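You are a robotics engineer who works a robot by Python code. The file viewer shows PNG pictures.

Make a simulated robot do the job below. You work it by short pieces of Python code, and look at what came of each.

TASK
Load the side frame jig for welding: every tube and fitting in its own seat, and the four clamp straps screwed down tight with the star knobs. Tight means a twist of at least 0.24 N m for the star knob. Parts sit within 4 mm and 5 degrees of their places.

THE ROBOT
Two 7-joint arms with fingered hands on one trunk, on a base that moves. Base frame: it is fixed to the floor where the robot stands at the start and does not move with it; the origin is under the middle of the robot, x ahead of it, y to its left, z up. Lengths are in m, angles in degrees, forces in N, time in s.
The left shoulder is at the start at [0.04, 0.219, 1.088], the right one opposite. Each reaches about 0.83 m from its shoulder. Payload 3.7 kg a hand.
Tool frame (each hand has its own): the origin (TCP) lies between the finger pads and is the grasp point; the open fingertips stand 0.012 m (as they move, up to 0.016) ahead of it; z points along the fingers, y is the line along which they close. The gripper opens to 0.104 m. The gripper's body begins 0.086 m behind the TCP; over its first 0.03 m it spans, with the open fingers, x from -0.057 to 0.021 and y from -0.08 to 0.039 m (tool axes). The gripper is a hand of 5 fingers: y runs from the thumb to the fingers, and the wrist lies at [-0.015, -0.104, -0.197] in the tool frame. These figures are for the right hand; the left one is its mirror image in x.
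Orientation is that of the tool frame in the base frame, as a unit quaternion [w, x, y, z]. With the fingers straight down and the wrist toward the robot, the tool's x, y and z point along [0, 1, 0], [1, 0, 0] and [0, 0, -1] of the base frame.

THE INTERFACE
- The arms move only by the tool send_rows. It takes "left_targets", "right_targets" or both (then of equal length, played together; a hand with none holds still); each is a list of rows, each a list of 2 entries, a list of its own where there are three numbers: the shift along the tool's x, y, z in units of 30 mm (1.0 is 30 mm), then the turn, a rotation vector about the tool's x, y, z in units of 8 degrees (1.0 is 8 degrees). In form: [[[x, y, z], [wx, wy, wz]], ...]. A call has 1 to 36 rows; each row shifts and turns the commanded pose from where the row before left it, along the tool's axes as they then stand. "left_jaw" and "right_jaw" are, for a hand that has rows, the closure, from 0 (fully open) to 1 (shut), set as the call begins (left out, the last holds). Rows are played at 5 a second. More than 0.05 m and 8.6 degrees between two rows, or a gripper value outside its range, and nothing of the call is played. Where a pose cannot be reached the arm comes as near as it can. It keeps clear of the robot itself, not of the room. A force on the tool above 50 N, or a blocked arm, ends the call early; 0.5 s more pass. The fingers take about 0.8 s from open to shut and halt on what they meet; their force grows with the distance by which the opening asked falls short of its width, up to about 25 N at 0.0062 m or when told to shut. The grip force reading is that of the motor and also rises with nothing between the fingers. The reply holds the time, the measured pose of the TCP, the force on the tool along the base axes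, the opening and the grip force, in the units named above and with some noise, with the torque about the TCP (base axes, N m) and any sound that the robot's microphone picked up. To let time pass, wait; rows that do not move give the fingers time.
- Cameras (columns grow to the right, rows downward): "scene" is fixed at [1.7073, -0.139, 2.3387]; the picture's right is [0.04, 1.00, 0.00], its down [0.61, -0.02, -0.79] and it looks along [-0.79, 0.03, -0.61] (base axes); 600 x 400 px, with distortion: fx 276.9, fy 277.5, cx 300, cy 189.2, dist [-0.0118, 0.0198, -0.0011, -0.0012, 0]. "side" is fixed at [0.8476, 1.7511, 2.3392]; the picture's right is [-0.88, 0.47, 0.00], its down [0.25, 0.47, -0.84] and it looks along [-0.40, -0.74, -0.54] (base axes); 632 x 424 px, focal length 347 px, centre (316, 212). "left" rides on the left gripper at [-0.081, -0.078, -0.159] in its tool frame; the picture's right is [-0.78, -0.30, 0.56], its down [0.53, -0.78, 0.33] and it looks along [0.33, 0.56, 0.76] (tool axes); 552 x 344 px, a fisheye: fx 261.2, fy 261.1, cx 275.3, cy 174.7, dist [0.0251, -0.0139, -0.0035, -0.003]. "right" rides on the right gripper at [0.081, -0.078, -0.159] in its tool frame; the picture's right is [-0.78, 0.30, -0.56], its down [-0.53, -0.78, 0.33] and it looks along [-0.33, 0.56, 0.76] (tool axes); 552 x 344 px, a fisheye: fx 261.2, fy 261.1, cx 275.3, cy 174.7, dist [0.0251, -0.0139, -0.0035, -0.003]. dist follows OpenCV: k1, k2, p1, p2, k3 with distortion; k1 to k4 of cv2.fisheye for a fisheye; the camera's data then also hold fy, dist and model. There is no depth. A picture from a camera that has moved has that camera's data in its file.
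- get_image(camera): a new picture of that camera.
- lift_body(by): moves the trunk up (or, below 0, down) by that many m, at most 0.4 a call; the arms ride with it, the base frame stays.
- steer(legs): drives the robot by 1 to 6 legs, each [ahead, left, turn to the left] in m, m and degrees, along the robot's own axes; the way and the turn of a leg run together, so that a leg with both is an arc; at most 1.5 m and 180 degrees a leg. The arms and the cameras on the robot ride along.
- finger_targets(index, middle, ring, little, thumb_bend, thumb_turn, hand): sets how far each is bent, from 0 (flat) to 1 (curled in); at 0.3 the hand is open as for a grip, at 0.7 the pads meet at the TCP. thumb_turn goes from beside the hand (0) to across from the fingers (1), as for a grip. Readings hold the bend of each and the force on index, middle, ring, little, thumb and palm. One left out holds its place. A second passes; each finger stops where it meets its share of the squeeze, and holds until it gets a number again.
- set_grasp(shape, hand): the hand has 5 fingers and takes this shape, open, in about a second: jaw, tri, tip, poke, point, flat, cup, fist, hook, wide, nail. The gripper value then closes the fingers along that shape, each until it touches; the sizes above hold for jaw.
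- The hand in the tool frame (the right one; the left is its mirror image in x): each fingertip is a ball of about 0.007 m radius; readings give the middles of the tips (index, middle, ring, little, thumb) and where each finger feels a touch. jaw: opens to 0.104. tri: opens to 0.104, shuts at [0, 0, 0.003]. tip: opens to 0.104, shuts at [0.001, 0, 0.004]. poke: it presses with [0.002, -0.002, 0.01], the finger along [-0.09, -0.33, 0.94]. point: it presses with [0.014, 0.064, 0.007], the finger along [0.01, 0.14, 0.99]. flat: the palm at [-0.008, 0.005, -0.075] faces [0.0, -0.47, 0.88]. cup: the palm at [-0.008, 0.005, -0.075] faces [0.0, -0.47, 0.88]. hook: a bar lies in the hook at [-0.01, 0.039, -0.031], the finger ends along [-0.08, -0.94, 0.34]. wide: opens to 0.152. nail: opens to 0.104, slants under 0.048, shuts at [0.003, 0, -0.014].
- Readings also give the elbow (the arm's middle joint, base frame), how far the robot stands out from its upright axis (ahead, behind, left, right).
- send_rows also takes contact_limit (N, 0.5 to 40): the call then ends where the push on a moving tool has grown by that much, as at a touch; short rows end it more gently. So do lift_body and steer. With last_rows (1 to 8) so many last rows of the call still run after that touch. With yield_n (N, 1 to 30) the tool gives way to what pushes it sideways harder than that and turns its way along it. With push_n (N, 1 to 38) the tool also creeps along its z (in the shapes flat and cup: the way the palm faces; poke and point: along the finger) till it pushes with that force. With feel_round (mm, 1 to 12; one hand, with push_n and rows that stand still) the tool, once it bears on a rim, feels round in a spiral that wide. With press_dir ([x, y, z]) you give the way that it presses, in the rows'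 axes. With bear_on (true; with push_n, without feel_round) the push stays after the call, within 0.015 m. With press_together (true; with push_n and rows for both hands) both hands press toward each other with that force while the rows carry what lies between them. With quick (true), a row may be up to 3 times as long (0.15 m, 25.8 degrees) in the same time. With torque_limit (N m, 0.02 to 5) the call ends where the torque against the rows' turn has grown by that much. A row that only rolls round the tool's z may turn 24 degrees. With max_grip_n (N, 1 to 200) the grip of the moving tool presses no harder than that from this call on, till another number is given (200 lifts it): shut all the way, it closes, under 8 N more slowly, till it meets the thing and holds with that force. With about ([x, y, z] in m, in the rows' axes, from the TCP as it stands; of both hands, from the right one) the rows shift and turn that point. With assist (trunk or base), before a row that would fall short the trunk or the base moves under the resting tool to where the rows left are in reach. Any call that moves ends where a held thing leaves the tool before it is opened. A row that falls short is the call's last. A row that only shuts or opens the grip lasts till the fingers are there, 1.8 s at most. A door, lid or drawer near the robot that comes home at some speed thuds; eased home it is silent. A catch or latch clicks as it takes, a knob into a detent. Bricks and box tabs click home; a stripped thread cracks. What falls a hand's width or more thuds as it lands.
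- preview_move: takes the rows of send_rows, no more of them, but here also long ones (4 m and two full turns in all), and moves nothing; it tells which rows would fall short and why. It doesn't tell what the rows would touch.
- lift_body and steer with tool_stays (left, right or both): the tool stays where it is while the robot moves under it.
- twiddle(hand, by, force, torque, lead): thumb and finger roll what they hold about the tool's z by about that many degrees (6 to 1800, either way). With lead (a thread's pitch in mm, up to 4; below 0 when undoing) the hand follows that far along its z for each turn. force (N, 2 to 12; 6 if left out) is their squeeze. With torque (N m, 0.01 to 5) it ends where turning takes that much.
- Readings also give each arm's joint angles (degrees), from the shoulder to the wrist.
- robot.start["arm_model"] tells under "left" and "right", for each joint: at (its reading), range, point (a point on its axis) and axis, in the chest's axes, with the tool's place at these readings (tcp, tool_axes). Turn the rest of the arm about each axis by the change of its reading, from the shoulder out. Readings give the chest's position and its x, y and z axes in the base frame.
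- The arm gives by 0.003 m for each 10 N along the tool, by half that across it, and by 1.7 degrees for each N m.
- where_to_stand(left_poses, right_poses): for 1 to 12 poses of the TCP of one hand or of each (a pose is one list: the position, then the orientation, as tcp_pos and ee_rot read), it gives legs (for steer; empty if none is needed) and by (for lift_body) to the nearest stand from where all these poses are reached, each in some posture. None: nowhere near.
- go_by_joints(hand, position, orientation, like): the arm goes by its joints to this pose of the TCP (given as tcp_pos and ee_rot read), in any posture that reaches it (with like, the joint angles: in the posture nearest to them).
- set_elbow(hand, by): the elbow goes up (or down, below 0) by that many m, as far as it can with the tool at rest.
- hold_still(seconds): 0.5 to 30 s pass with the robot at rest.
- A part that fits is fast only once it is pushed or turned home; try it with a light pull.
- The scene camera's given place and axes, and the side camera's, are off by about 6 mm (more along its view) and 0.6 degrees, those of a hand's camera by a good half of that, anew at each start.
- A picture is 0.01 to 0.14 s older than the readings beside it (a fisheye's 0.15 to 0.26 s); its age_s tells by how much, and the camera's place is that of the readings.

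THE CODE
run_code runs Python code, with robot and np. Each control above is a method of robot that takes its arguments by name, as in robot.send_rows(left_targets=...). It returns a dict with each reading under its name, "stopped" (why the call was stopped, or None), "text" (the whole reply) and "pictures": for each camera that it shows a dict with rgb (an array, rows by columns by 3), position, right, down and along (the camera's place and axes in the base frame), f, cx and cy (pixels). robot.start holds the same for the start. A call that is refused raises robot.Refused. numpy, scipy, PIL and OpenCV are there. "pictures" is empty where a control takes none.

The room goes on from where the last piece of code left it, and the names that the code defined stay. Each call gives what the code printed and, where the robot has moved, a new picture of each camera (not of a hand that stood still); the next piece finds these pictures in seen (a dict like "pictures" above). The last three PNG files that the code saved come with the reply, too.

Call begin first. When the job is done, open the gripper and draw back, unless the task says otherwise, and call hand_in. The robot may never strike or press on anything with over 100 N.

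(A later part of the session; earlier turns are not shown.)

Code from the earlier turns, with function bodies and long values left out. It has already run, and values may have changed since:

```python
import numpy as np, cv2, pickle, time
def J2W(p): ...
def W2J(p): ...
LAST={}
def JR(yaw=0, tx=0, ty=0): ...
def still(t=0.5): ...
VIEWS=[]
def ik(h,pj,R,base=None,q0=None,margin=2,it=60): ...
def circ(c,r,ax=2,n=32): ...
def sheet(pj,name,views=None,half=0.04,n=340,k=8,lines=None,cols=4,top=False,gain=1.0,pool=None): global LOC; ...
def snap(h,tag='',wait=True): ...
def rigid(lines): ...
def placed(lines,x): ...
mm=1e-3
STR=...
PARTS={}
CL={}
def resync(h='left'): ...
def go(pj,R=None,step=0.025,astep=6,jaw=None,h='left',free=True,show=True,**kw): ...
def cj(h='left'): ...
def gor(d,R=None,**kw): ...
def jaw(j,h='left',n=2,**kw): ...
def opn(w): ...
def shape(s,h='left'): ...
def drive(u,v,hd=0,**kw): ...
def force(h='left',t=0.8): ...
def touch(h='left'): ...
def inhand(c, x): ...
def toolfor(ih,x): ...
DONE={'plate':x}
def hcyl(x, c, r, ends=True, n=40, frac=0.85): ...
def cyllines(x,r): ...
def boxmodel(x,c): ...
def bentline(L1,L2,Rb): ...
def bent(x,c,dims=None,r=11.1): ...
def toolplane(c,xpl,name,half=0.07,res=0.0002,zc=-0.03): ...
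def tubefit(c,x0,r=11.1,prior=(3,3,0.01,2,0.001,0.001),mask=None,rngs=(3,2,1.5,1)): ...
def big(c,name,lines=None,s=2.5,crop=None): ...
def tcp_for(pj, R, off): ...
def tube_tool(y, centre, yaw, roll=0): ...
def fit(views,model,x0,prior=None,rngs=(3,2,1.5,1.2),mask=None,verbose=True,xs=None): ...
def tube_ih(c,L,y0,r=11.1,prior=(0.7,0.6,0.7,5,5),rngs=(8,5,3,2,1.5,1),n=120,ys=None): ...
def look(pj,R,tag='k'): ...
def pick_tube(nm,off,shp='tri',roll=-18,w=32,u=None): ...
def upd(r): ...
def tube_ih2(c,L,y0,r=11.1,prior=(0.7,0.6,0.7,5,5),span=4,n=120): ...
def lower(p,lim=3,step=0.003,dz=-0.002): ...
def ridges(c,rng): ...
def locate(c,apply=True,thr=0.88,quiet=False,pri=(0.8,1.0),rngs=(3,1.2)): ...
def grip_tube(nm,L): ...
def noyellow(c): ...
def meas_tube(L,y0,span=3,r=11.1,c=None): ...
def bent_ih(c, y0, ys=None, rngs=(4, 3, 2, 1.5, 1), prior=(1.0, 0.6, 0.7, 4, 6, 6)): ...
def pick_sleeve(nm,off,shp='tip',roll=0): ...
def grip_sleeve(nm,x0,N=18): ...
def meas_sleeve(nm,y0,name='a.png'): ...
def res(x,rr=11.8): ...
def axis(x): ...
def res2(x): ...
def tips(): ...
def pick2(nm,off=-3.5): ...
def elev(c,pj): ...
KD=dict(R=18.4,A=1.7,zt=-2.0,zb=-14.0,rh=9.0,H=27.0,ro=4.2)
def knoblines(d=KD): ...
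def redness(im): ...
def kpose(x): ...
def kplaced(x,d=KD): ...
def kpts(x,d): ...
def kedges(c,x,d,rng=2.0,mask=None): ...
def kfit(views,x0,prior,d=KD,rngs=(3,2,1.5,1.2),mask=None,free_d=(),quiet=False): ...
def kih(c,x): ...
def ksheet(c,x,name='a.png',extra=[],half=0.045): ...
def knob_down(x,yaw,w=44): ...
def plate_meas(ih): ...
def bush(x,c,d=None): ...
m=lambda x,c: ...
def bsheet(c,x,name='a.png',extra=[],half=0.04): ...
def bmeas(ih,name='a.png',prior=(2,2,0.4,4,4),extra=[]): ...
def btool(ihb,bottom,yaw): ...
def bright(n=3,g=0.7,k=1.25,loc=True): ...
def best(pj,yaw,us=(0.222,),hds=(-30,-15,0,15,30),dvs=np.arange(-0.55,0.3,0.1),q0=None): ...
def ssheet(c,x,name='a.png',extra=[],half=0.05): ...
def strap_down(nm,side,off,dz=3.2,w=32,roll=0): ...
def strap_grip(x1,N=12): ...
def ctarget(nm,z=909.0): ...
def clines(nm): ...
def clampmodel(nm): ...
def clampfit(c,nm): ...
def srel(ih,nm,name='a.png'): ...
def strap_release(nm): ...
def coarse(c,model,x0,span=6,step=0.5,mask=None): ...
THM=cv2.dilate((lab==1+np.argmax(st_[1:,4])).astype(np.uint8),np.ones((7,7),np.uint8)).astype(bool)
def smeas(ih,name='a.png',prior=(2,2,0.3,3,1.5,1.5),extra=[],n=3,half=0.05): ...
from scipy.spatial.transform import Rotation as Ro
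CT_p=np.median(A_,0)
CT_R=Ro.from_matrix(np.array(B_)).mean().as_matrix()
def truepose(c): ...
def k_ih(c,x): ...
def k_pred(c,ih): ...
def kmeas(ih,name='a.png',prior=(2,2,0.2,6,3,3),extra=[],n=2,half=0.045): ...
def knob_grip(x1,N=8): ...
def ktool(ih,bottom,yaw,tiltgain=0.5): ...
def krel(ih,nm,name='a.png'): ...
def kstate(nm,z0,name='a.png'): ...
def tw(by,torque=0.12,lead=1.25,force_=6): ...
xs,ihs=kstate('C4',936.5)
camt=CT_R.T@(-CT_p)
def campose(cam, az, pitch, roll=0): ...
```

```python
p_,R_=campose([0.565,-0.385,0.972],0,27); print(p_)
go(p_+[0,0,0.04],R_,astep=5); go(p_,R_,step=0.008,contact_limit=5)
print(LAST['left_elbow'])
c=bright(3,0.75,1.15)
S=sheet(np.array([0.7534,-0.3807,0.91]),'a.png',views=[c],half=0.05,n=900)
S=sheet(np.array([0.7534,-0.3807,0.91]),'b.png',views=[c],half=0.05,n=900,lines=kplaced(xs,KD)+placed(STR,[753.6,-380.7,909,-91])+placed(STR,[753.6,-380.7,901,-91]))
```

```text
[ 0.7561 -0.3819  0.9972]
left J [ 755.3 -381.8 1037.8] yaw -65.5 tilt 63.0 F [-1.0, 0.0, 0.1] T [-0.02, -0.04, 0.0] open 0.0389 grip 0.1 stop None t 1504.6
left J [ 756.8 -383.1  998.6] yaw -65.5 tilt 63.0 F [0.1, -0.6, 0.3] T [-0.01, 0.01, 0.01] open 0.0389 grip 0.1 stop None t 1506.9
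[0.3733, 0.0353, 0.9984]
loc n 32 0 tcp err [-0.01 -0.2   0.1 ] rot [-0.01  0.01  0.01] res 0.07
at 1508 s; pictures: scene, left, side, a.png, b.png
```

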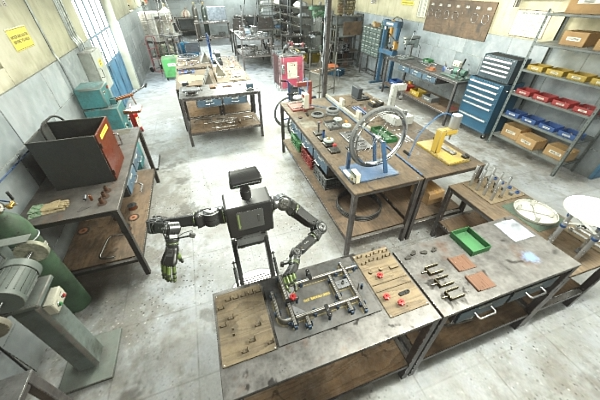

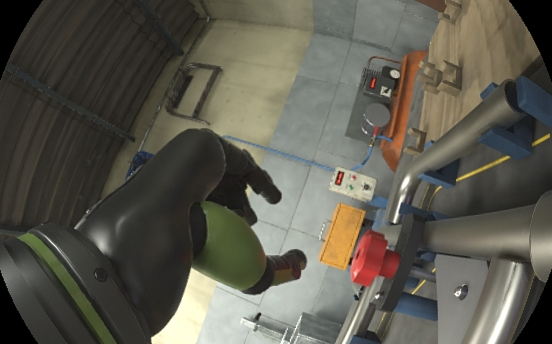

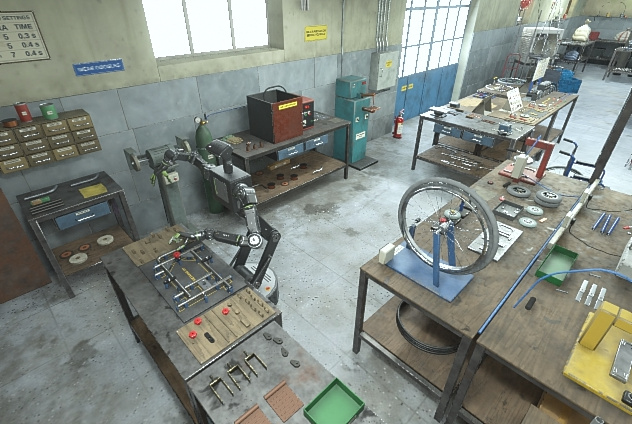

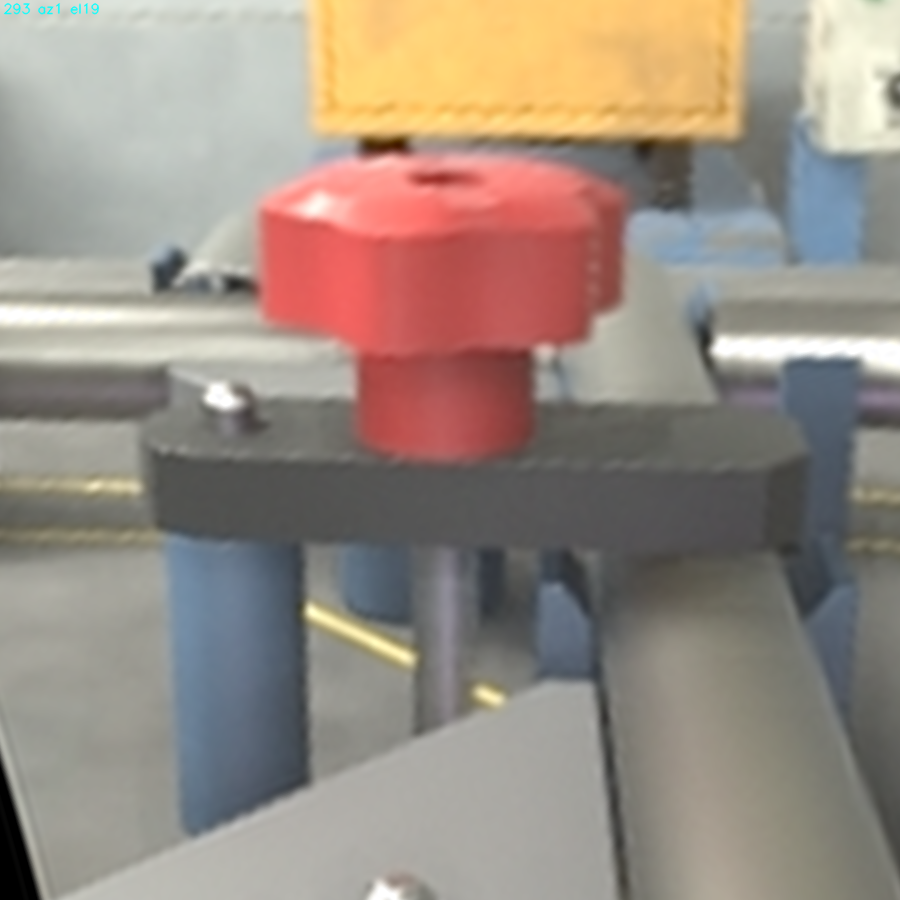

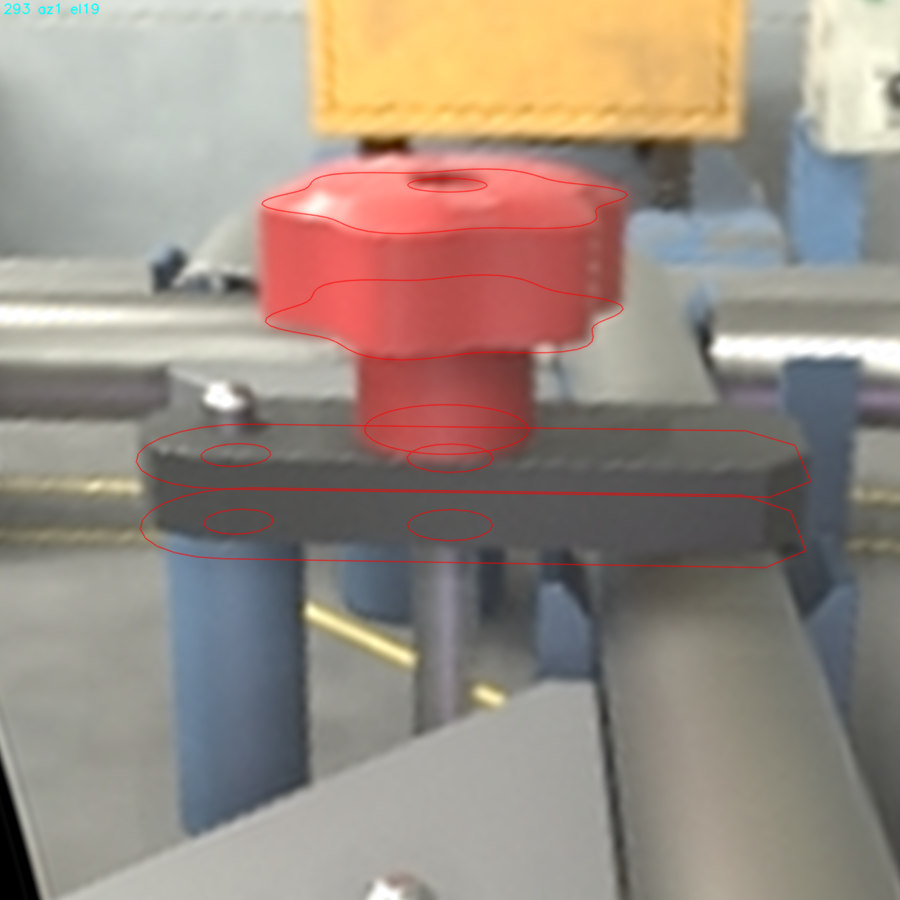

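```python
c=VIEWS[-1]
print(DONE.keys()); print({k:np.round(v,1) for k,v in DONE.items()})
he=CL['C4'][0]
ln=[circ(np.array([he[0],he[1],z])*mm,0.0079) for z in (863,901)]+[circ(np.array([he[0],he[1],914.6])*mm,0.001)]
xB=[762,-408.7,889.9,0,260,0]
ln+=[[q] for q in hcyl(xB,c,11.1,n=60)[0]]+[circ(np.array([0.7426,-0.4087,0.8899]),0.0111,0),circ(np.array([0.7536,-0.4087,0.8899]),0.0111,0)]
ln+=[[q] for q in hcyl([853.8,-211,889.9,90,370,0],c,11.1,n=100)[0]]+[[q] for q in hcyl([654,-211.9,889.9,90,370,0],c,11.1,n=100)[0]]
cb=dict(c); cb['rgb']=np.clip(255*(np.mean([VIEWS[-i]['rgb'] for i in (1,2,3)],0)/255)**0.75*1.15,0,255).astype(np.uint8)
S=sheet(np.array([0.7534,-0.39,0.895]),'a.png',views=[cb],half=0.075,n=1000,lines=ln)
```

```text
dict_keys(['plate', 'G1', 'G2', 'D', 'B', 'A', 'C', 'E', 'F', 'sC', 'sA', 'sB', 'sD', 'bush', 'strapC3', 'strapC2', 'strapC4'])
{'plate': array([744. , -66.1, 893.2,  -0.2,  -0.1,   0.8]), 'G1': array([ 683.2, -379.3,  892.5,   90. ]), 'G2': array([ 823.7, -378.8,  892.5,  180.1]), 'D': array([ 654. , -211.9,  889.7,   90. ,  370. ,   -0.1]), 'B': array([ 761.3, -409.1,  890.6,   -0. ,  260. ,   -0.2]), 'A': array([767.5, -13.4, 889.8,  -0.1, 330. ,   0.1]), 'C': array([ 853.8, -210.5,  889.1,   89.9,  370. ,   -0.1]), 'E': array([ 753. , -118.8,  891.6,    0. ,  175. ,   -0. ]), 'F': array([ 852.6, -481.5,  890.2,   -0.5,   -0.1,    0.2]), 'sC': array([ 602.1, -408.4,  889.9,    1.4,   60. ,   -0. ]), 'sA': array([653.8,  33.6, 889.9,  89.2,  70. ,  -0. ]), 'sB': array([891.3, -89.2, 889.9,   0. ,  50. ,   0. ]), 'sD': array([ 891.8, -339.1,  889.9,   -0.8,   50. ,    0. ]), 'bush': array([744.4, -65.8, 914.3,  -1.7,   2.7]), 'strapC3': array([ 625.3, -240.3,  909. ,    0.1,    0. ,   -0. ]), 'strapC2': array([ 880.3, -218.8,  909. ,  180.4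,   -0. ,   -0. ]), 'strapC4': array([ 754.3, -380.3,  909. ,  -91.1,    0. ,    0. ])}
at 1508 s; pictures: a.png
```

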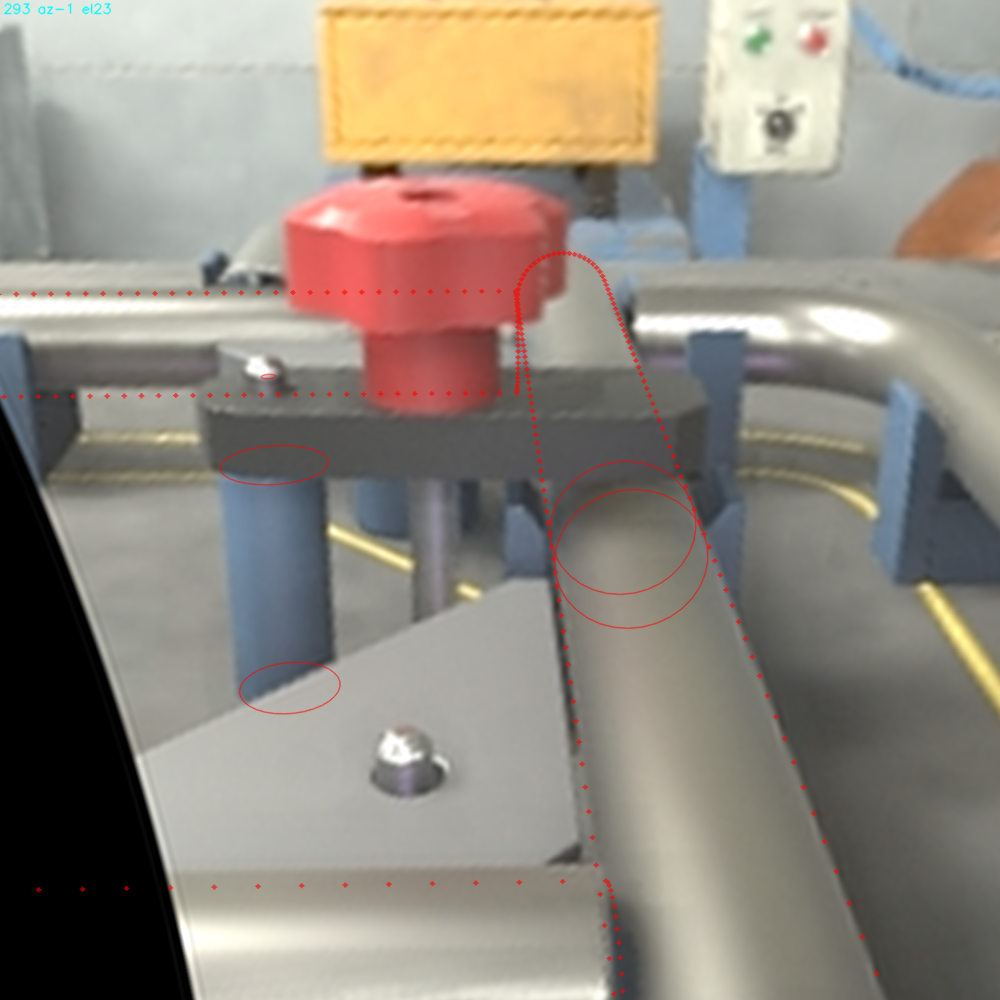

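```python
go(p_+[0,0,0.04],R_); go([0.7534,-0.3807,1.0],JR(-20),astep=5)
def knob_over(nm,ztop,yaw,w=46):
    st=CL[nm][1]; R=JR(yaw); pg=tcp_for(np.array([st[0],st[1],ztop-7.7])*mm,R,[0,0,3.3])
    go(pg+[0,0,0.03],R,jaw=opn(w),step=0.015); go(pg,step=0.004,contact_limit=3); print(force(),touch())
    x,d=kstate(nm,ztop)
    if np.hypot(d[0],d[1])>1.0 or abs(d[2]+4.4)>1.3:
        gor(W2J(R@np.array([d[0],d[1],d[2]+4.4]))*mm,step=0.002,contact_limit=3); x,d=kstate(nm,ztop)
    return x,d
# valleys lie 30 degrees from the lobes
x,d=knob_over('C4',939.6,-16.6+30)
r=tw(120,torque=0.36,force_=12)
xs,ihs=kstate('C4',939.5)
```

```text
left J [ 755.8 -381.5 1038.2] yaw -65.4 tilt 62.9 F [0.1, 0.4, -0.1] T [0.01, 0.0, -0.01] open 0.0389 grip 0.1 stop None t 1509.2
left J [ 752.6 -380.2 1000.4] yaw -20.1 tilt 0.2 F [0.3, -0.1, -0.5] T [0.01, -0.01, 0.01] open 0.0389 grip 0.0 stop None t 1512.7
left J [ 753.  -380.6  965. ] yaw 13.4 tilt 0.3 F [1.4, -0.2, -0.2] T [0.01, 0.01, -0.03] open 0.0445 grip 0.0 stop None t 1514.6
left J [ 752.5 -380.6  935.5] yaw 13.2 tilt 0.4 F [0.2, -0.8, 0.2] T [-0.02, 0.03, 0.03] open 0.0445 grip 0.1 stop None t 1516.9
(array([0.08, 0.09, 0.01]), array([0.01, 0.02, 0.  ])) None
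loc n 47 0 tcp err [ 0.83 -0.75  0.27] rot [-0.01 -0.02 -0.01] res 0.06
knob [ 753.19 -380.52  938.02  -17.12   -0.18    0.22] 84 in hand [ 0.1 -0.2 -2.3]
left J [ 753.1 -382.   934.4] yaw 13.2 tilt 0.3 F [-0.8, -0.8, -0.6] T [0.0, 0.05, 0.0] open 0.0445 grip 0.1 stop None t 1519.3
loc n 46 0 tcp err [ 0.1   0.68 -0.02] rot [0.01 0.   0.01] res 0.05
knob [ 753.37 -380.36  938.21  -16.49   -0.28    0.37] 80 in hand [ 0.8 -0.  -3.3]
stopped None clock: 1537.5 ['fingers rolled: 117.0', 'strokes: 7'] tcp [ 752.6 -381.8  936.1] T [0.01, -0.04, 0.05]
loc n 45 0 tcp err [ 0.37  0.44 -0.04] rot [ 0.01 -0.   -0.  ] res 0.05
knob [ 753.21 -380.65  938.75   32.55   -0.07    0.26] 84 in hand [ 0.6 -0.3 -2.3]
at 1539 s; pictures: scene, left, side, a.png
```

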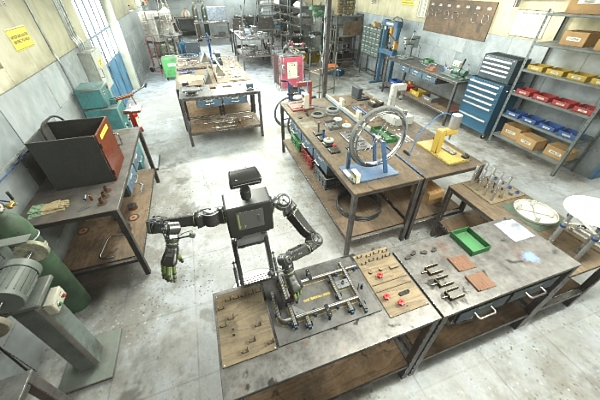

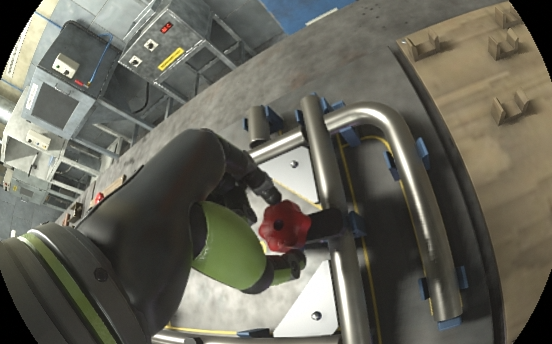

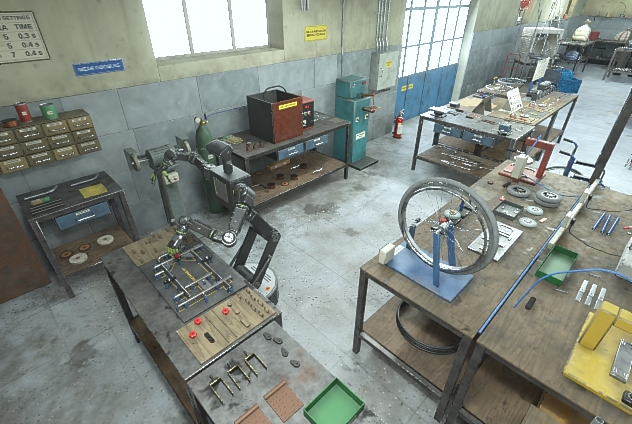

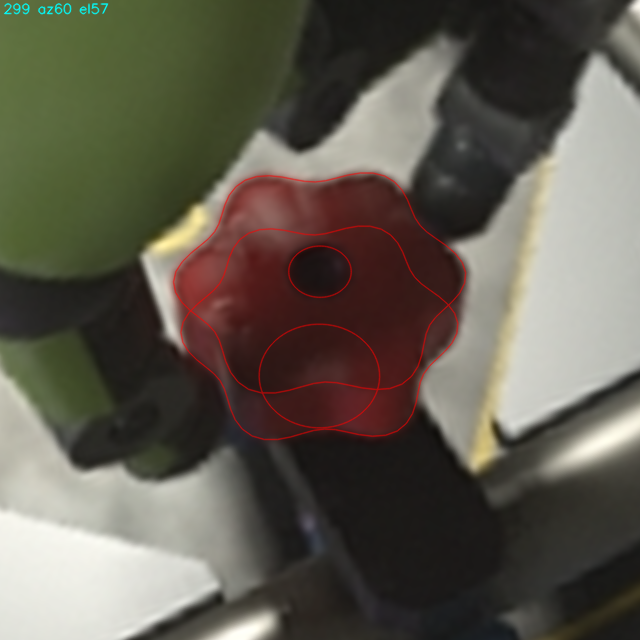

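```python
def meanT(n=4):
    T=[];F=[]
    for i in range(n):
        r=still(0.5); T.append(W2J(r['left_torque'])); F.append(W2J(r['left_mean force']))
    return np.mean(T,0),np.mean(F,0)
gor([0,0,0.03],step=0.006,contact_limit=3)
shape('tri')
x,d=knob_over('C4',938.4,32.55-30,w=48)
T0,F0=meanT(); print(T0,F0)
jaw(opn(41)); jaw(1.0,max_grip_n=25,n=3); print(touch(),meanT())
yaw=2.55
for i in range(6):
    yaw-=3; go(cj(),JR(yaw),astep=1.5,show=False,free=False); T,F=meanT(2); print(round(yaw,1),'T',np.round(T-T0,3),'F',np.round(F,1),tips()[[0,1,4]].tolist())
    if abs(T[2]-T0[2])>0.33: break
xs,ihs=kstate('C4',938.4)
```

```text
left J [ 752.1 -380.2  966. ] yaw 13.4 tilt 0.3 F [-0.6, -0.7, 1.3] T [0.0, -0.03, -0.02] open 0.037 grip 0.0 stop None t 1540.6
left J [ 755.3 -379.7  963.9] yaw 2.4 tilt 0.3 F [-0.5, -0.3, -0.2] T [-0.04, 0.02, 0.0] open 0.059 grip 0.1 stop None t 1542.3
left J [ 753.7 -379.8  933.4] yaw 2.5 tilt 0.3 F [0.2, 0.2, 0.1] T [0.02, 0.01, 0.02] open 0.047 grip 0.0 stop None t 1544.6
(array([-0.15, -0.33, -0.09]), array([ 0.01, -0.02,  0.01])) None
loc n 13 0 tcp err [-0.38  1.24 -0.34] rot [0.02 0.02 0.01] res 0.04
knob [ 753.68 -380.7   938.63   32.76   -0.07    0.46] 84 in hand [-0.6 -0.6 -5.9]
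left J [ 752.4 -381.1  936.1] yaw 2.5 tilt 0.1 F [0.2, 0.6, -0.6] T [0.02, 0.02, 0.0] open 0.047 grip 0.2 stop None t 1547.0
loc n 8 0 tcp err [ 0.04 -0.04  0.02] rot [-0. -0.  0.] res 0.01
knob [ 753.67 -380.6   938.35   32.81   -0.03    0.69] 82 in hand [ 0.6  0.7 -4. ]
[-0.0096  0.0029 -0.0025] [ 0.1735 -0.1435 -0.2   ]
open 0.041 grip 0.1 ff [0.0, 0.1, 0.1, 0.1, 0.0, 0.0] F [-0.2, -1.0, 0.0] tips [[-9.0, 28.3, 3.8], [9.3, 27.5, 4.4], [24.8, -7.2, -55.5], [36.6, -7.9, -61.8], [-1.1, -27.7, 3.8]]
open 0.0284 grip 24.9 ff [11.0, 11.4, 0.0, 0.1, 21.4, 0.1] F [1.6, 0.6, -0.1] tips [[-8.9, 22.8, 3.8], [8.8, 21.8, 4.1], [24.4, -7.1, -62.8], [36.0, -6.6, -69.5], [0.1, -20.6, 1.9]]
[[-0.0086, 0.018, 0.0046], [0.0087, 0.018, 0.0041], None, None, [0.0004, -0.016, 0.002]] (array([-0.0223,  0.0302, -0.0075]), array([ 1.0068, -0.2635,  0.06  ]))
-0.5 T [-0.026  0.034  0.042] F [-0.7  0.2  0.2] [[-7.8, 21.9, 4.6], [8.5, 20.9, 3.7], [-1.4, -21.2, 2.1]]
-3.5 T [0.015 0.032 0.218] F [-0.4  1.3 -0.4] [[-9.0, 22.1, 4.0], [9.9, 22.1, 3.7], [-1.4, -21.2, 2.1]]
-6.5 T [-0.009 -0.065  0.173] F [-2.5 -2.1 -0.7] [[-9.8, 18.9, 3.9], [9.9, 22.1, 3.7], [0.2, -20.0, 2.3]]
-9.4 T [ 0.007 -0.028  0.208] F [-3.  -1.7 -1.1] [[-9.8, 18.9, 3.9], [9.9, 22.1, 3.7], [-1.1, -20.5, 2.1]]
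-12.4 T [-0.017 -0.057  0.248] F [-2.6 -2.4 -0.8] [[-9.4, 17.9, 4.5], [8.8, 21.4, 4.9], [-1.5, -19.5, 1.5]]
-15.4 T [-0.026 -0.07   0.342] F [-2.9 -4.2 -1. ] [[-9.4, 17.9, 4.5], [8.8, 21.4, 4.9], [-2.2, -20.3, 1.3]]
loc n 6 1 tcp err [-0.07 -0.17  0.38] rot [ 0. -0.  0.] res 0.03
knob [ 753.17 -380.6   939.35   31.79   -0.34    0.61] 72 in hand [ 2.9  0.6 -3.6]
at 1566 s; pictures: scene, left, side, a.png
```

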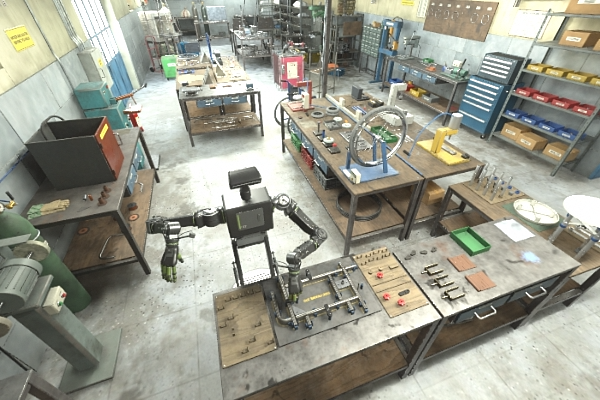

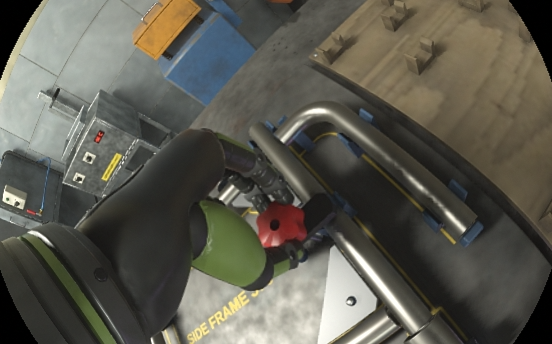

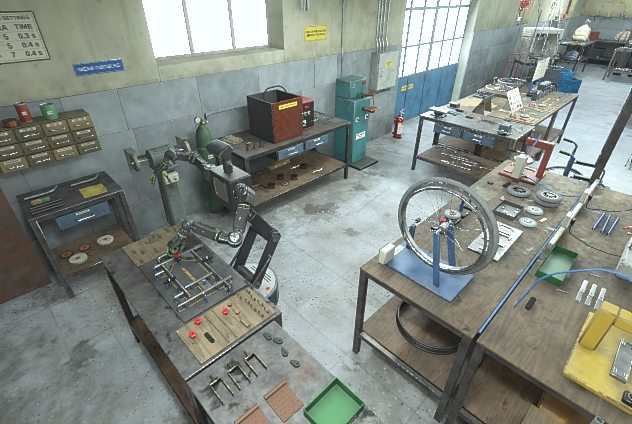

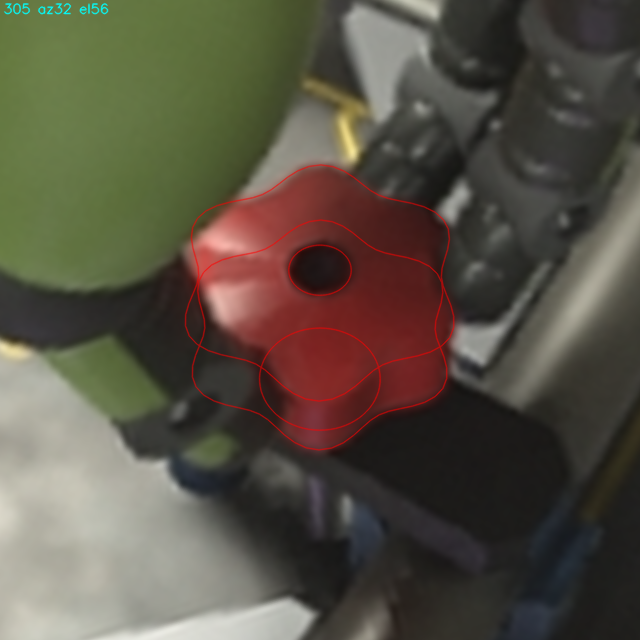

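```python
for i in range(3):
    yaw-=1.5; go(cj(),JR(yaw),astep=1.5,show=False,free=False); T,F=meanT(3); print(round(yaw,1),'T',np.round(T-T0,3),'F',np.round(F,1),tips()[[0,1,4]].tolist())
    if abs(T[2]-T0[2])>0.39: break
xs,ihs=kstate('C4',938.4,'b.png')
go(cj(),JR(yaw+8),astep=2,show=False,free=False); print(meanT(2))
jaw(opn(40)); jaw(opn(50)); print(touch())
xs,ihs=kstate('C4',938.4); DONE['kC4']=xs
gor([0,0,0.03],step=0.006,contact_limit=3); gor([0,0,0.035])
```

```text
-16.9 T [-0.017 -0.023  0.356] F [-3.5 -4.1 -1.2] [[-9.2, 17.7, 4.4], [8.8, 21.4, 4.9], [-0.8, -20.4, 2.3]]
-18.4 T [-0.005 -0.016  0.372] F [-3.2 -4.2 -1. ] [[-9.1, 17.9, 2.4], [8.8, 21.4, 4.9], [-0.8, -20.4, 2.3]]
-19.9 T [-0.015 -0.016  0.339] F [-3.4 -4.6 -1. ] [[-9.1, 17.9, 2.4], [8.8, 21.4, 4.9], [0.3, -20.1, 2.1]]
loc n 8 1 tcp err [-0.42 -0.35 -0.42] rot [-0.01  0.01  0.  ] res 0.07
knob [ 753.42 -380.7   939.31   25.95   -0.19    0.55] 73 in hand [ 3.6  0.7 -3.7]
(array([-0.0086, -0.0287,  0.135 ]), array([-4.5976, -5.3949, -0.615 ]))
open 0.0387 grip 0.0 ff [0.1, 0.0, 0.0, 0.0, 0.1, 0.0] F [-0.2, 0.1, 0.0] tips [[-7.9, 26.7, 4.4], [9.2, 27.4, 3.6], [25.2, -6.5, -55.1], [35.1, -8.6, -61.8], [-1.0, -28.4, 3.4]]
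open 0.0474 grip 0.0 ff [0.0, 0.0, 0.0, 0.0, 0.1, 0.0] F [1.0, 0.4, -0.3] tips [[-7.0, 31.5, 4.0], [7.5, 31.4, 3.0], [25.2, -6.5, -55.1], [35.1, -8.6, -61.8], [-0.3, -32.5, 2.9]]
None
loc n 13 1 tcp err [ 0.15  0.95 -0.06] rot [ 0.02  0.   -0.  ] res 0.04
knob [ 753.04 -380.64  939.7    26.59   -0.1     0.98] 84 in hand [ 4.9  1.1 -5.2]
left J [ 752.8 -380.6  966.2] yaw -11.8 tilt 0.2 F [-0.3, -0.1, 0.4] T [0.03, -0.03, 0.03] open 0.0474 grip 0.0 stop None t 1582.3
left J [ 750.8 -382.9  999.8] yaw -11.9 tilt 0.4 F [-0.2, 0.6, -0.2] T [0.02, 0.0, -0.06] open 0.0474 grip 0.1 stop None t 1583.1
at 1583 s; pictures: scene, left, side, b.png, a.png
```

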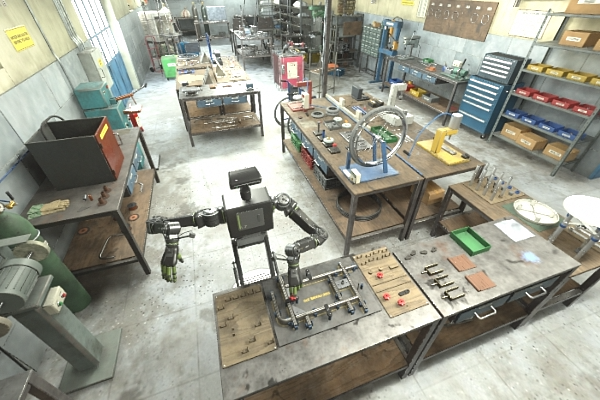

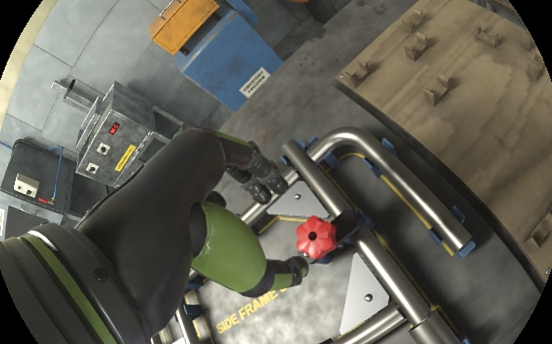

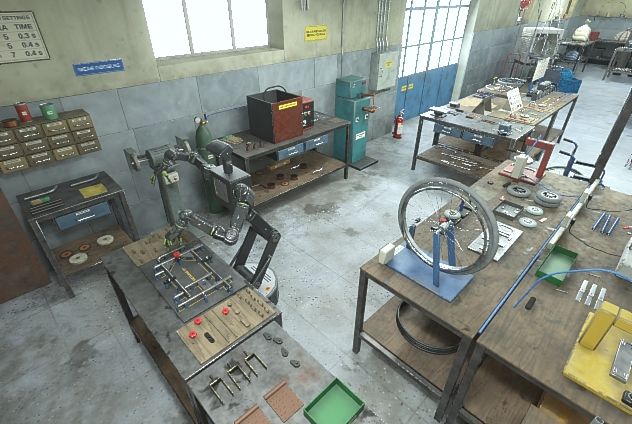

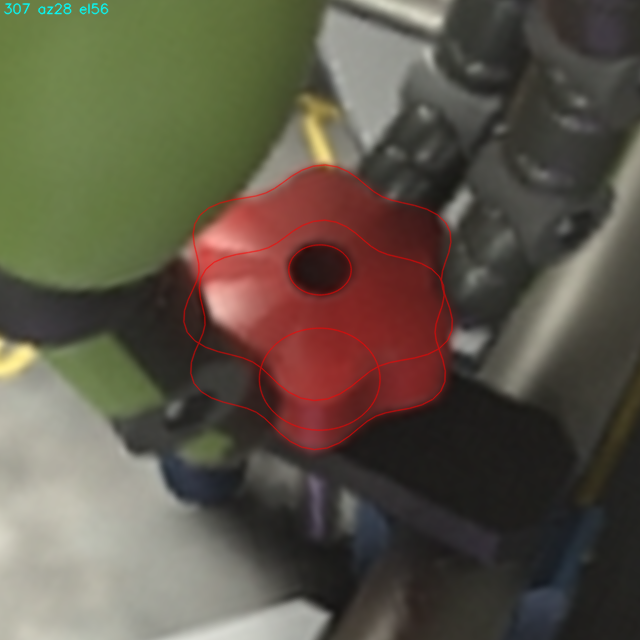

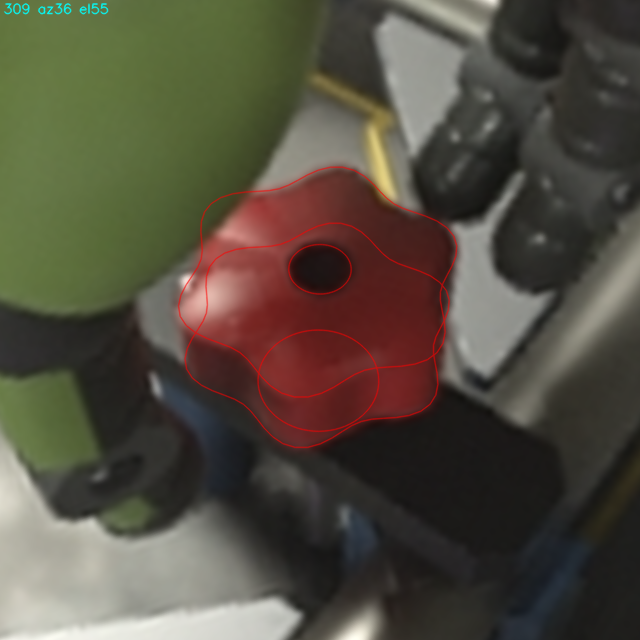

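```python
go([0.72,-0.36,1.0],JR(0))
drive(0.222,0.08,0); drive(0.222,0.08,-15); print(cj())
x=np.array(PARTS['s4'],float); h=x[3]+90; R=JR(h,-2)
pg=tcp_for(np.array([x[0],x[1]-1,868.0])*mm,R,[0,0,3.5])
go(pg+[0,0,0.09],R,jaw=opn(32)); go(pg+[0,0,0.015],R,step=0.012)
c=snap('left','g'); locate(c); x1=fit([c],rigid(STR),x,prior=(3,3,0.01,3),mask=THM); d=inhand(c,x1[:4])[0]*1e3; print(d)
go(pg+np.r_[(x1-x)[:2],0]*mm*0.5+[0,0,-0.003],step=0.002,contact_limit=2,free=False); print(force(),touch())
c=snap('left','g'); locate(c); x1=fit([c],rigid(STR),x1,prior=(3,3,0.01,3),mask=THM); print(inhand(c,x1[:4])[0]*1e3); ssheet(c,x1)
```

```text
left J [ 720.  -359.7  999.7] yaw 0.3 tilt 0.3 F [0.7, -0.4, 0.5] T [0.01, 0.04, 0.0] open 0.0474 grip 0.1 stop None t 1584.0
base [ 0.2278  0.0795 -0.8297] None
base [  0.2225   0.0782 -14.9297] None
[0.7419 0.0899 0.9989]
left J [906.1 265.  961.1] yaw 2.2 tilt 1.8 F [-0.7, -0.6, 1.4] T [0.02, -0.03, 0.01] open 0.0317 grip 0.1 stop None t 1592.9
left J [906.3 263.7 886.7] yaw 2.2 tilt 1.9 F [-1.2, -0.9, 0.1] T [-0.01, 0.0, 0.03] open 0.0317 grip 0.0 stop None t 1594.9
loc n 0 0 tcp err [0. 0. 0.] rot [0. 0. 0.] res None
fit [906.33 264.33 869.84 -87.45] n 142 med 0.24
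[ 0.9966 -1.5669 16.103 ]
STOPPED: stopped in row 11 (left hand): the force on the tool changed by as much as was asked; the commanded pose now lies on the row's line, as far along as the tool got
left J [906.1 262.2 872.2] yaw 2.2 tilt 1.9 F [-0.2, -0.6, 0.2] T [-0.02, -0.02, 0.03] open 0.0327 grip 0.1 stop stopped in row 11 (left hand): the force on the tool changed by as much as was asked; the commanded pose now lies on the row's line, as far along as the tool got t 1598.0
(array([-0.15, -0.57,  0.36]), array([0.02, 0.01, 0.01])) [None, None, None, None, [-0.0042, -0.0277, 0.0111]]
loc n 0 0 tcp err [0. 0. 0.] rot [0. 0. 0.] res None
fit [905.3  263.85 869.84 -87.22] n 89 med 0.33
[ 1.326  -0.6367  3.6385]
at 1599 s; pictures: scene, right, left, side, a.png
```

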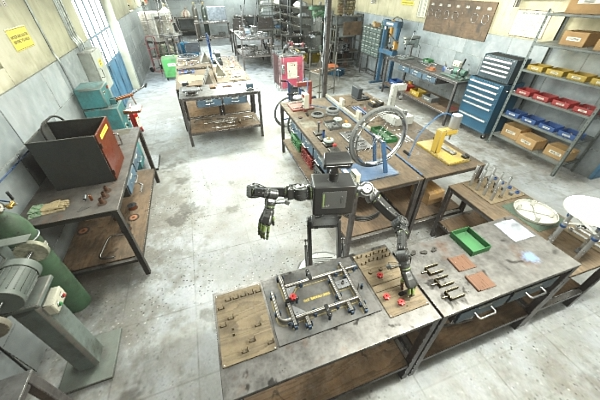

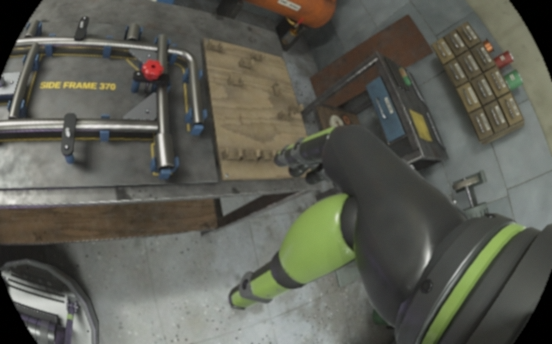

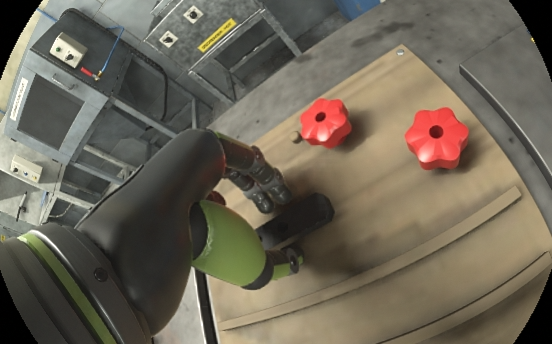

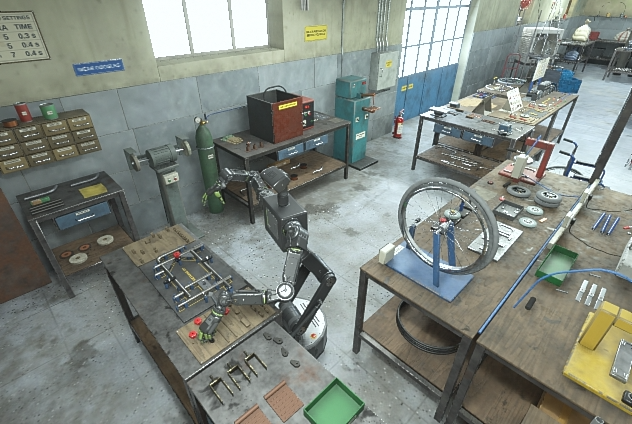

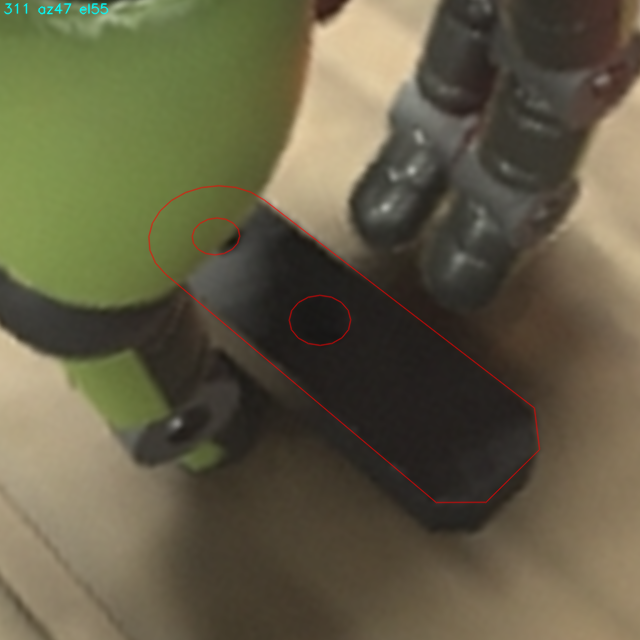

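```python
q=cj(); go(q+[-0.0005,0.0005,0.0005],JR(h,0.5),astep=1)
gor([0,0,-0.004],step=0.001,contact_limit=3.5,free=False); print(force(),touch())
c=snap('left','g'); x1=fit([c],rigid(STR),x1,prior=(3,3,0.01,3),mask=THM); print(inhand(c,x1[:4])[0]*1e3)
x2,ih=strap_grip(x1,N=12); print(LAST['left_finger forces'])
gor([0,0,0.006],step=0.0015); print(force(),touch())
x3,ih3=smeas(ih,prior=(2,2,0.5,3,3,3))
```

```text
left J [905.6 264.6 874.3] yaw 2.2 tilt 0.5 F [1.2, 0.3, 0.2] T [0.01, 0.02, 0.0] open 0.0328 grip 0.0 stop None t 1600.5
STOPPED: stopped in row 6 (left hand): the force on the tool changed by as much as was asked; the commanded pose now lies on the row's line, as far along as the tool got
left J [905.3 263.7 873. ] yaw 2.2 tilt 0.3 F [0.2, 1.2, 3.1] T [0.02, -0.02, 0.01] open 0.0302 grip 0.1 stop stopped in row 6 (left hand): the force on the tool changed by as much as was asked; the commanded pose now lies on the row's line, as far along as the tool got t 1602.5
(array([0.13, 0.18, 1.36]), array([-0.03, -0.01, -0.01])) [[-0.0126, 0.0224, 0.0118], None, None, None, None]
fit [905.7  265.52 869.84 -87.09] n 86 med 0.29
[1.1214 0.244  2.0418]
open 0.0257 grip 0.0 ff [1.1, 0.6, 0.0, 0.0, 0.0, 0.0] F [0.1, 0.6, 0.5] tips [[-9.0, 20.7, 3.7], [9.5, 20.6, 4.6], [25.2, -6.5, -55.1], [37.0, -7.9, -62.4], [-0.3, -21.9, 2.5]]
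open 0.0181 grip 12.1 ff [7.9, 5.0, 0.1, 0.0, 11.2, 0.0] F [0.3, 0.0, 0.7] tips [[-9.6, 15.6, 4.5], [8.5, 15.8, 4.0], [25.0, -7.1, -59.8], [34.5, -7.8, -65.0], [0.1, -15.4, 3.3]]
[[ -9.6  15.6   4.5]
 [  9.1  15.4   3.5]
 [  0.1 -15.4   3.3]] [[-0.0094, 0.0121, 0.0061], [0.0096, 0.0115, 0.0032], None, None, [0.0002, -0.011, 0.0028]] (array([-0.04, -0.75,  0.75]), array([-0.02, -0.04, -0.02]))
loc n 0 0 tcp err [0. 0. 0.] rot [0. 0. 0.] res None
fit [905.2  265.5  869.84 -86.7 ] n 89 med 0.37
[ 1.2321 -0.2204  1.87  ]
[6.9, 5.3, 0.1, 0.1, 11.0, 0.0]
left J [905.8 263.9 877. ] yaw 2.3 tilt 0.4 F [-0.4, 0.1, -1.4] T [0.01, -0.02, 0.03] open 0.0178 grip 12.0 stop None t 1610.0
(array([ 0.16, -0.33, -1.23]), array([ 0.02, -0.01, -0.01])) [[-0.009, 0.0112, 0.0041], [0.0088, 0.0116, 0.0034], None, None, [0.0009, -0.01, 0.0033]]
loc n 0 0 tcp err [0. 0. 0.] rot [0. 0. 0.] res None
coarse [ 0.043  0.5   -2.   ]
fit [905.66 264.5  874.15 -86.77   1.16   4.13] n 92 med 0.28
in hand [0.6 0.  1.9] [[-0.0086, 0.0114, 0.0044], [0.0085, 0.0105, 0.003], None, None, [0.0001, -0.0105, 0.0029]]
at 1612 s; pictures: scene, left, side, a.png
```

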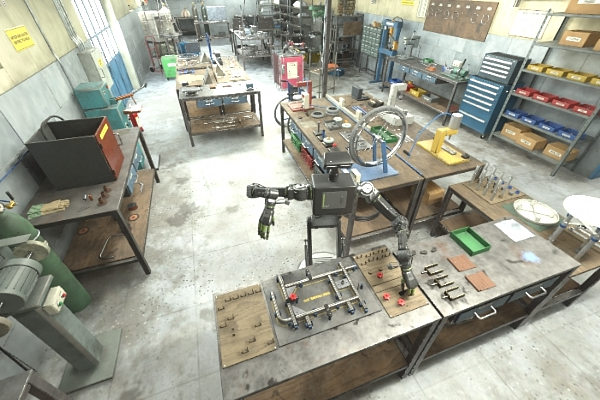

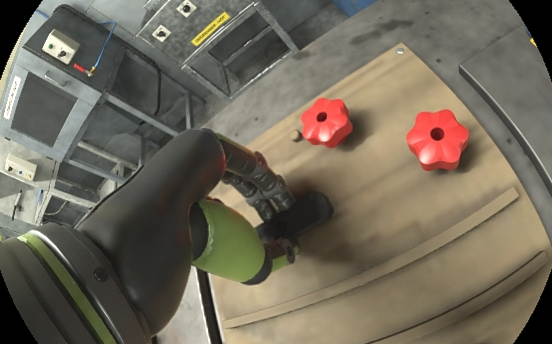

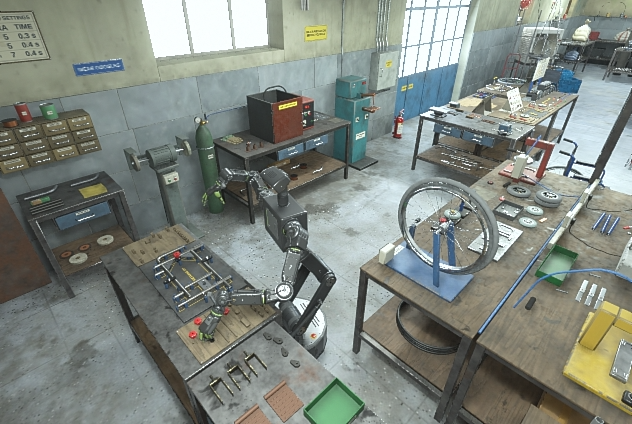

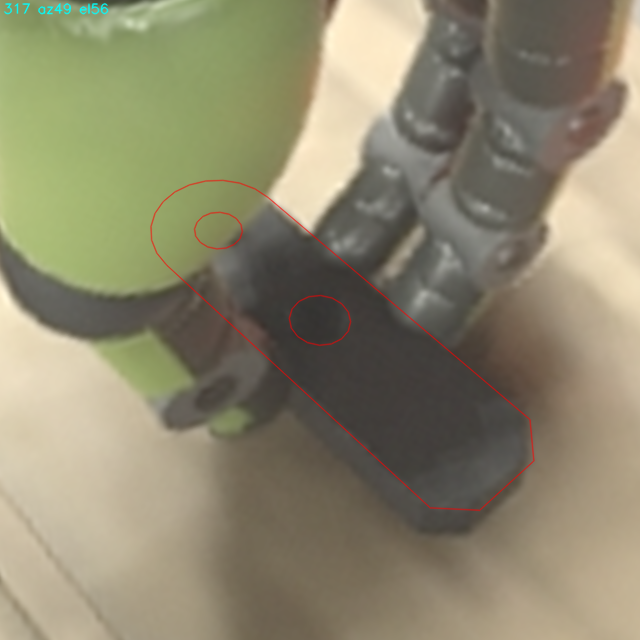

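```python
gor([0,0,0.03],step=0.004); x3,ih3=smeas(ih,'b.png',prior=(2,2,0.3,3,2,2)); print(force())
ih=inhand(VIEWS[-1],x3[:4])
gor([0,0,0.065],step=0.01)
tg=ctarget('C1',910.5); p,R=toolfor(ih,tg); print(tg,p)
go([0.82,0.12,0.975],R,step=0.015)
drive(0.222,-0.14,-15); print(cj(),touch())
go(p+[0,0,0.06],R,step=0.015); go(p+[0,0,0.026],R,step=0.008); print(LAST['left_joint angles'])
e,x4,ih4=srel(ih,'C1')
```

```text
left J [905.5 265.  907. ] yaw 2.3 tilt 0.4 F [0.2, 0.1, -1.4] T [0.0, -0.01, 0.0] open 0.0178 grip 12.5 stop None t 1614.9
loc n 0 0 tcp err [0. 0. 0.] rot [0. 0. 0.] res None
coarse [ 0.077  0.    -0.5  ]
fit [904.73 265.06 905.06 -87.46  -0.33   3.8 ] n 120 med 0.25
in hand [ 0.9 -0.1  2. ] [[-0.0088, 0.0102, 0.004], [0.0091, 0.0115, 0.0033], None, None, [-0.0004, -0.0112, 0.0024]]
(array([-0.22, -0.27, -1.05]), array([ 0.03, -0.03,  0.03]))
left J [906.7 264.3 972.8] yaw 2.3 tilt 0.4 F [-0.5, 0.2, -0.5] T [-0.01, 0.0, 0.0] open 0.0169 grip 11.8 stop None t 1620.1
[793.5236  14.2025 910.5    -90.4887   0.       0.    ] [0.7936 0.0133 0.9125]
left J [820.4 119.9 974.2] yaw -0.6 tilt 0.5 F [-0.9, 0.6, -1.0] T [0.02, 0.03, -0.02] open 0.0175 grip 11.1 stop None t 1623.9
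base [  0.2213  -0.1418 -15.1297] None
[ 0.8193 -0.1016  0.9747] [[-0.0096, 0.0113, 0.0042], [0.0089, 0.0098, 0.0029], None, None, [0.0006, -0.0111, 0.0032]]
left J [793.2  13.1 971.1] yaw -0.6 tilt 0.5 F [-0.6, -1.3, -1.2] T [-0.02, -0.01, -0.02] open 0.0167 grip 11.9 stop None t 1629.3
left J [793.9  13.3 938.3] yaw -0.6 tilt 0.5 F [0.0, 0.1, -0.9] T [0.0, -0.02, 0.03] open 0.017 grip 11.9 stop None t 1631.1
[40.9, 52.6, -39.4, 110.4, 36.6, -84.3, 53.4]
loc n 76 1 tcp err [-0.53 -0.94 -0.18] rot [-0.02  0.01 -0.04] res 0.02
coarse [ 0.075  0.    -0.5  ]
fit [793.94  14.1  936.51 -90.22  -0.34   2.71] n 122 med 0.31
in hand [ 0.6 -0.4  2.1] [[-0.0096, 0.0111, 0.004], [0.0089, 0.01, 0.0035], None, None, [0.0007, -0.0106, 0.0027]]
fit [0.09 0.14] n 61 med 0.2
strap - stud [ 0.32 -0.25] yaw err 0.3 top z 936.5
at 1633 s; pictures: scene, right, left, side, b.png, a.png
```

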